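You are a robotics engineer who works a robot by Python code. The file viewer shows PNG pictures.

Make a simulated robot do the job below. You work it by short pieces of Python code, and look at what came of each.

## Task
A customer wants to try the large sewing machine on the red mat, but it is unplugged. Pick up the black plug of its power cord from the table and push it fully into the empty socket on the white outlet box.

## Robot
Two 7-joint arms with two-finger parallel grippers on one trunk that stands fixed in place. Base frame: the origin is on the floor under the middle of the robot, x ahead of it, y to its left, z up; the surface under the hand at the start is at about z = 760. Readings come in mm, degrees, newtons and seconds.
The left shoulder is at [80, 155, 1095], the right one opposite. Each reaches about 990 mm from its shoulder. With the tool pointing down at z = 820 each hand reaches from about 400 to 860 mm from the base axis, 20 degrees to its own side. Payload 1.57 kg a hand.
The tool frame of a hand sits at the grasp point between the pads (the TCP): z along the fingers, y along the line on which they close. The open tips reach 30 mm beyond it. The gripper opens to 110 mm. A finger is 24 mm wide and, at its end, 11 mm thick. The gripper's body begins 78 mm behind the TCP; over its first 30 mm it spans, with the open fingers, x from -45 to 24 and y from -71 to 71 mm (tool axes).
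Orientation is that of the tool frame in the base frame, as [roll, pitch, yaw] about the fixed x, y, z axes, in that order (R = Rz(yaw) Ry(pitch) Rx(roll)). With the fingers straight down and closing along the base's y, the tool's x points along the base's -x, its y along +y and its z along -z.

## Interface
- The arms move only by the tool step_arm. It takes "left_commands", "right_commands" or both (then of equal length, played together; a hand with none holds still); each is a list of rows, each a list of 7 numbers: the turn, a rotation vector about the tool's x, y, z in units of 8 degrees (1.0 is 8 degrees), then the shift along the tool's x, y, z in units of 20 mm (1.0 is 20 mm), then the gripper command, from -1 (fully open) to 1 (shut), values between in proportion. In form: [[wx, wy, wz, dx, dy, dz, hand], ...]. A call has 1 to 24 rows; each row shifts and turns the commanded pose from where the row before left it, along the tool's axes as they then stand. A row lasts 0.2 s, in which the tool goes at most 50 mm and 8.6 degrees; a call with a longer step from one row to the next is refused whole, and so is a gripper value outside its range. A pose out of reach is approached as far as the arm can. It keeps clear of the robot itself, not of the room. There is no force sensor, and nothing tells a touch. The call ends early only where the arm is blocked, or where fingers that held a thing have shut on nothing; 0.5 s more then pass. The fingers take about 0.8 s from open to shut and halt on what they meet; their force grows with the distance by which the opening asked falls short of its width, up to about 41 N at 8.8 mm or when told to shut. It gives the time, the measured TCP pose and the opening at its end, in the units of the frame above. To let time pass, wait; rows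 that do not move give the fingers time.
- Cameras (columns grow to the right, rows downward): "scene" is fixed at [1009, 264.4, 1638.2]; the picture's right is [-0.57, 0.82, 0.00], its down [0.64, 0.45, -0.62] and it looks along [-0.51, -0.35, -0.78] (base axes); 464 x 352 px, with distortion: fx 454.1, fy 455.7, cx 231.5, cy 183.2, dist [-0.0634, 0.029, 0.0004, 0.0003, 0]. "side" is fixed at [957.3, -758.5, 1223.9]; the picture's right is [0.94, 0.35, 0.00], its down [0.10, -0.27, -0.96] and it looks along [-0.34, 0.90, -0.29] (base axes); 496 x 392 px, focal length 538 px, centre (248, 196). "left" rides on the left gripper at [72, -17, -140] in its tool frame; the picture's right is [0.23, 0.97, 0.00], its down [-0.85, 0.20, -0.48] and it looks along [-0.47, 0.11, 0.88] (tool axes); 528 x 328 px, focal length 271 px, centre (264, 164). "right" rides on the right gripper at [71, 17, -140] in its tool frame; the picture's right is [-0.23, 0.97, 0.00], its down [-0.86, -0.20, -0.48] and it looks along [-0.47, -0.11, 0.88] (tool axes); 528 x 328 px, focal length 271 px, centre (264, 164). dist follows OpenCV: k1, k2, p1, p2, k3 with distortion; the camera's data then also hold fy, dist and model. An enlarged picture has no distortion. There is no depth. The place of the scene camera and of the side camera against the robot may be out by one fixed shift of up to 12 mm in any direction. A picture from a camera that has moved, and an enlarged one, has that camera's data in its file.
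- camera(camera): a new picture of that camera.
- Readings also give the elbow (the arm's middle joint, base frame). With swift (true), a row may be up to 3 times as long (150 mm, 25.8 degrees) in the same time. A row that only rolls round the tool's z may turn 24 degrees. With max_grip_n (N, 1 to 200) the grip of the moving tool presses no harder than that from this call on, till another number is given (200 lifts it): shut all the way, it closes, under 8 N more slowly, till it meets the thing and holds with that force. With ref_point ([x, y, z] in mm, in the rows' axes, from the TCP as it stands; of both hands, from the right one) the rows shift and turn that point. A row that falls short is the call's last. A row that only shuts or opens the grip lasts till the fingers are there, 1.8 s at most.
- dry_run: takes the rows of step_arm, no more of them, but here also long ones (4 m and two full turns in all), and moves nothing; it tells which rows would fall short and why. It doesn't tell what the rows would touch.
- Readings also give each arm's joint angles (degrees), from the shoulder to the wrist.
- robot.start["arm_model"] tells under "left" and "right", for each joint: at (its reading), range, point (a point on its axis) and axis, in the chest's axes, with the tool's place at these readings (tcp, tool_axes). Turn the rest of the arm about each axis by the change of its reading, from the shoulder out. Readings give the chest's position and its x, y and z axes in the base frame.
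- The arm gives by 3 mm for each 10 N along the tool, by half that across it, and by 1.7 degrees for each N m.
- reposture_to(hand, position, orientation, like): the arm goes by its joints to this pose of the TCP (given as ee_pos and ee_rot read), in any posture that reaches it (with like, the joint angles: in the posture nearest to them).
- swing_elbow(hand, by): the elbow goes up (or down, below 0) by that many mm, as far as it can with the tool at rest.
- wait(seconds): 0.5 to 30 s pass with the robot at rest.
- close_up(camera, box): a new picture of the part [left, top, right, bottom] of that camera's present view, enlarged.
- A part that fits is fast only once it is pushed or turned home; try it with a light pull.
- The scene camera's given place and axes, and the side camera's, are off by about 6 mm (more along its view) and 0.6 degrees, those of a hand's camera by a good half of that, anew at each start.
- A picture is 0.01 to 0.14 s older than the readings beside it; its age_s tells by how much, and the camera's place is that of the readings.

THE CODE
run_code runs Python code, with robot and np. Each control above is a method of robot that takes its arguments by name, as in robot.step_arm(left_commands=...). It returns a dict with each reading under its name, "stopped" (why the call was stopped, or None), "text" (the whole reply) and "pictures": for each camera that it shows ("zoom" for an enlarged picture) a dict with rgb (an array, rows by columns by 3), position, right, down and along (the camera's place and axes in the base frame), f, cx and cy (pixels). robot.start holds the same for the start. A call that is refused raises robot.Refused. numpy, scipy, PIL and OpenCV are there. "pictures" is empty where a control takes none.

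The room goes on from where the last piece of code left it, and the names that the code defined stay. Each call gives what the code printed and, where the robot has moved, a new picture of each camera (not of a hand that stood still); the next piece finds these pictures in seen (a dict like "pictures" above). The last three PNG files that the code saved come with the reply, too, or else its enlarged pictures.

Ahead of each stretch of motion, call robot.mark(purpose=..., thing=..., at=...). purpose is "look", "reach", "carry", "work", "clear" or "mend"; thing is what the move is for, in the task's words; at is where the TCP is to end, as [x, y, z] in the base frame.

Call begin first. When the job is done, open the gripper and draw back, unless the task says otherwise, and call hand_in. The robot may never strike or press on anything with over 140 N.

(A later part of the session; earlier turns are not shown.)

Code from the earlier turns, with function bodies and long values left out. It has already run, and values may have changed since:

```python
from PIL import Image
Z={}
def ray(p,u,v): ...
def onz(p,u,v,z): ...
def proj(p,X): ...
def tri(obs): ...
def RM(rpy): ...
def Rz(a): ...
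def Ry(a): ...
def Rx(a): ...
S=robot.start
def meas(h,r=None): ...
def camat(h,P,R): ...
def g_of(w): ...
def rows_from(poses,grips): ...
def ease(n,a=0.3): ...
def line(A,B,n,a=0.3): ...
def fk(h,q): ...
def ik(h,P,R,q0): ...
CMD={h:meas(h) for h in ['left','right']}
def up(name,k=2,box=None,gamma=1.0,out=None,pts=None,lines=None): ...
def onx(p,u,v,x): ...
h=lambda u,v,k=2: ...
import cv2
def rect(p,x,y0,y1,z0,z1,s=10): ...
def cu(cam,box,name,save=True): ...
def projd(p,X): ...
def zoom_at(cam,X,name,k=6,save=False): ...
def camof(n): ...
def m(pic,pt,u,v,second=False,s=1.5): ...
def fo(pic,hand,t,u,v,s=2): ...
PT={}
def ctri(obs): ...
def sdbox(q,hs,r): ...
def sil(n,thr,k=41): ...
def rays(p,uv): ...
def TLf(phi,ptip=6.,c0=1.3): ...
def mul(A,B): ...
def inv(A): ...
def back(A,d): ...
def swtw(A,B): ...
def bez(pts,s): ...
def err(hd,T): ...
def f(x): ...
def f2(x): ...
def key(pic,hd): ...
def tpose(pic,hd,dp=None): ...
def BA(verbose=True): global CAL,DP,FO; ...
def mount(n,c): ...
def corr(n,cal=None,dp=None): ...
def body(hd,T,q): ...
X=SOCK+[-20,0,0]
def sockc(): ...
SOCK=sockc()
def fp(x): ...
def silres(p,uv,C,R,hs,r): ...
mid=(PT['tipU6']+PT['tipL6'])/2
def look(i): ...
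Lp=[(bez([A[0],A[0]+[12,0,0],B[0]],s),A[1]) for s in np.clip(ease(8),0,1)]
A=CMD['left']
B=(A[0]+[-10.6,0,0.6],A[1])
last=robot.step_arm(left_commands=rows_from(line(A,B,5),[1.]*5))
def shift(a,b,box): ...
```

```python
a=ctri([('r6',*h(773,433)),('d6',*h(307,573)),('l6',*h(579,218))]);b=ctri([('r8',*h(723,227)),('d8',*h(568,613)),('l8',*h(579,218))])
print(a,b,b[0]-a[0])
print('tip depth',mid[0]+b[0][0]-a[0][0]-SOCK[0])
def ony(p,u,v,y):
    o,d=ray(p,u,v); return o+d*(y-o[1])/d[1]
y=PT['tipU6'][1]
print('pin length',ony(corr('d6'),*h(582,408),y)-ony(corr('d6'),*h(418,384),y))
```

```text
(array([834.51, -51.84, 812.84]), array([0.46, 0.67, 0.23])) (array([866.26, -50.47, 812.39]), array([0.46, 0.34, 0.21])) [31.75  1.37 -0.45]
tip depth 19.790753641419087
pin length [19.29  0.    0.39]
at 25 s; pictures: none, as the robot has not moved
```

```python
A=CMD['left'];B=(A[0]+[-110,10,70],A[1])
Lp=[(bez([A[0],back(A,60)[0],B[0]],s),A[1]) for s in np.clip(ease(7),0,1)]
robot.mark(purpose='clear',thing='black plug',at=[float(v) for v in B[0]])
last=robot.step_arm(left_commands=[[0,0,0,0,0,0,g_of(60)]]+rows_from(Lp,[g_of(60)]*7));CMD['left']=B
print(last['text'],last['stopped'])
look(10)
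print('plug shift mm',shift('d8','d10',[255,290,315,320]))
a=np.hstack([S['pictures']['scene']['rgb'],robot.camera(camera='scene')['pictures']['scene']['rgb']])
Image.fromarray(cv2.resize(a,None,fx=1.6,fy=1.6,interpolation=cv2.INTER_CUBIC)).save('before_after.png')
```

```text
time: 27.8
left_ee_pos: [730.9, -38.1, 918.4]
left_ee_rot: [179.5, 80.1, 179.3]
left_width: 59.7
left_joint angles: [-38.7, 60.1, -19.5, 113.9, 27.8, -65.7, 2.2]
left_elbow: [368.7, -33.5, 1294.1]
right_ee_pos: [770.7, -195.6, 926.5]
right_ee_rot: [-89.8, 0.4, -35.8]
right_width: 51.8
right_joint angles: [36.2, 65.8, 17.2, 80.2, 82.5, 67.3, 120.6]
right_elbow: [387.8, -383.2, 1187.2]
left joints allow a turn about the tool's z of: [100.0, -280.0]
chest position: [85.0, -0.7, 1094.4]
chest axes: [[1.0, 0.0, -0.0038], [0.0, 1.0, 0.0014], [0.0038, -0.0014, 1.0]] None
plug shift mm (array([-0.12, -0.24]), 0.9939150214195251)
at 28 s; pictures: scene, left, side, d10_up.png, l10_up.png, before_after.png
```

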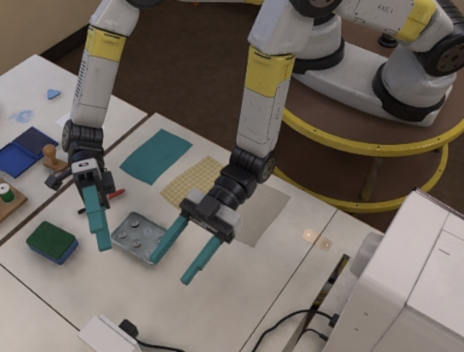

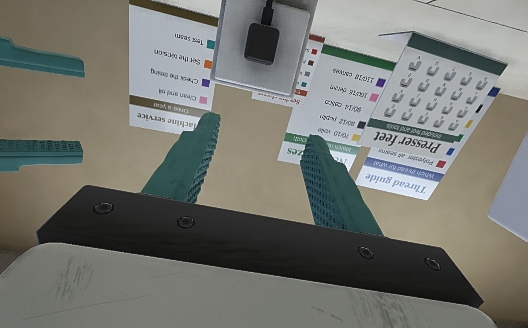

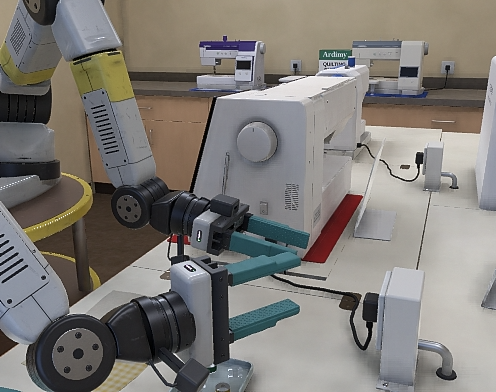

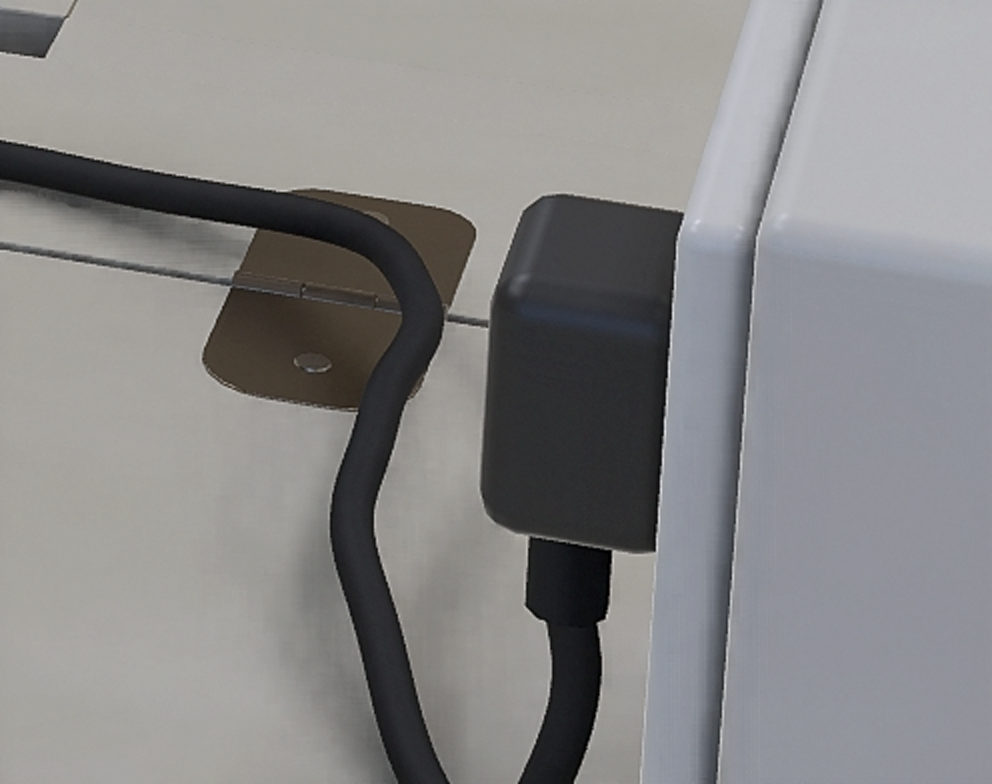

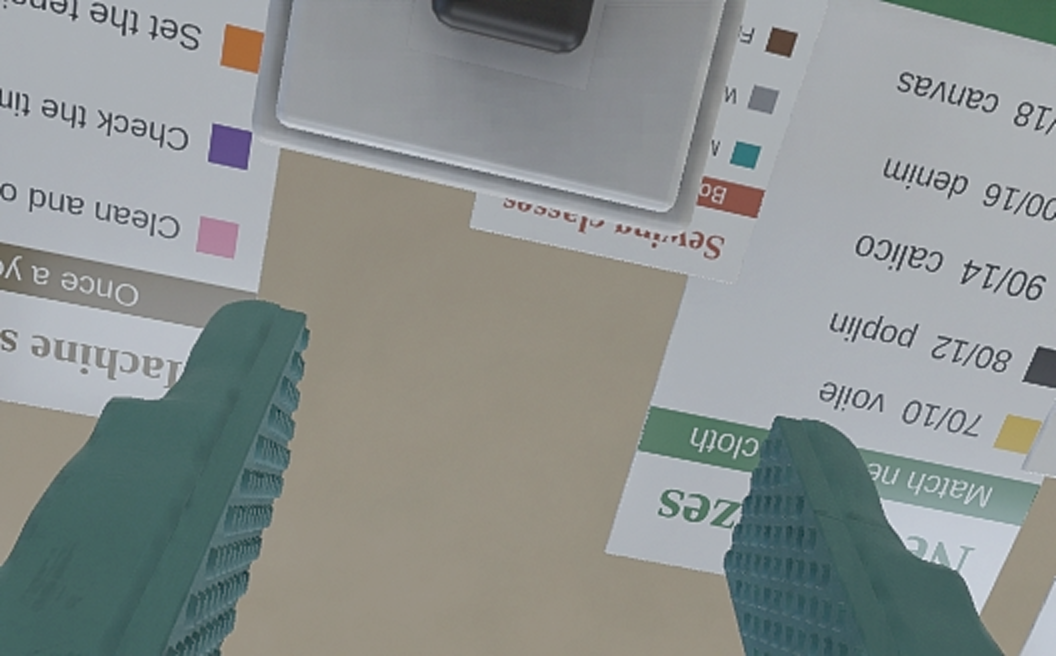

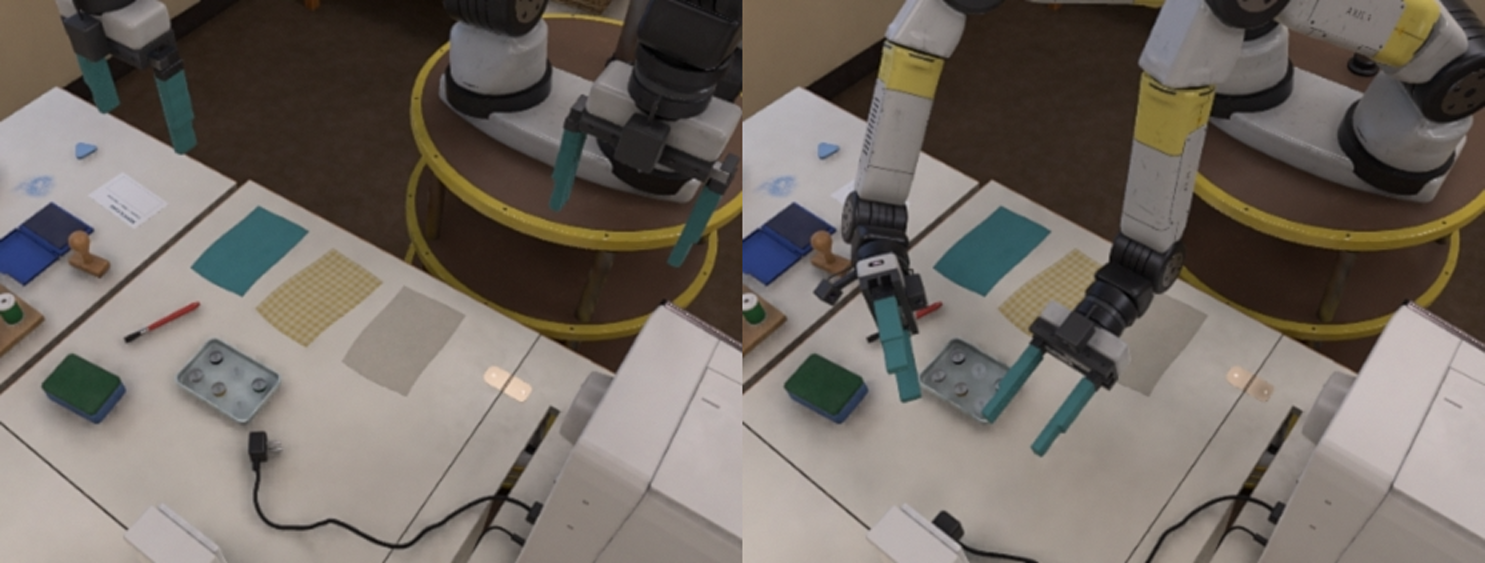

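Request:
hand_in()

```text
Handed in.
```

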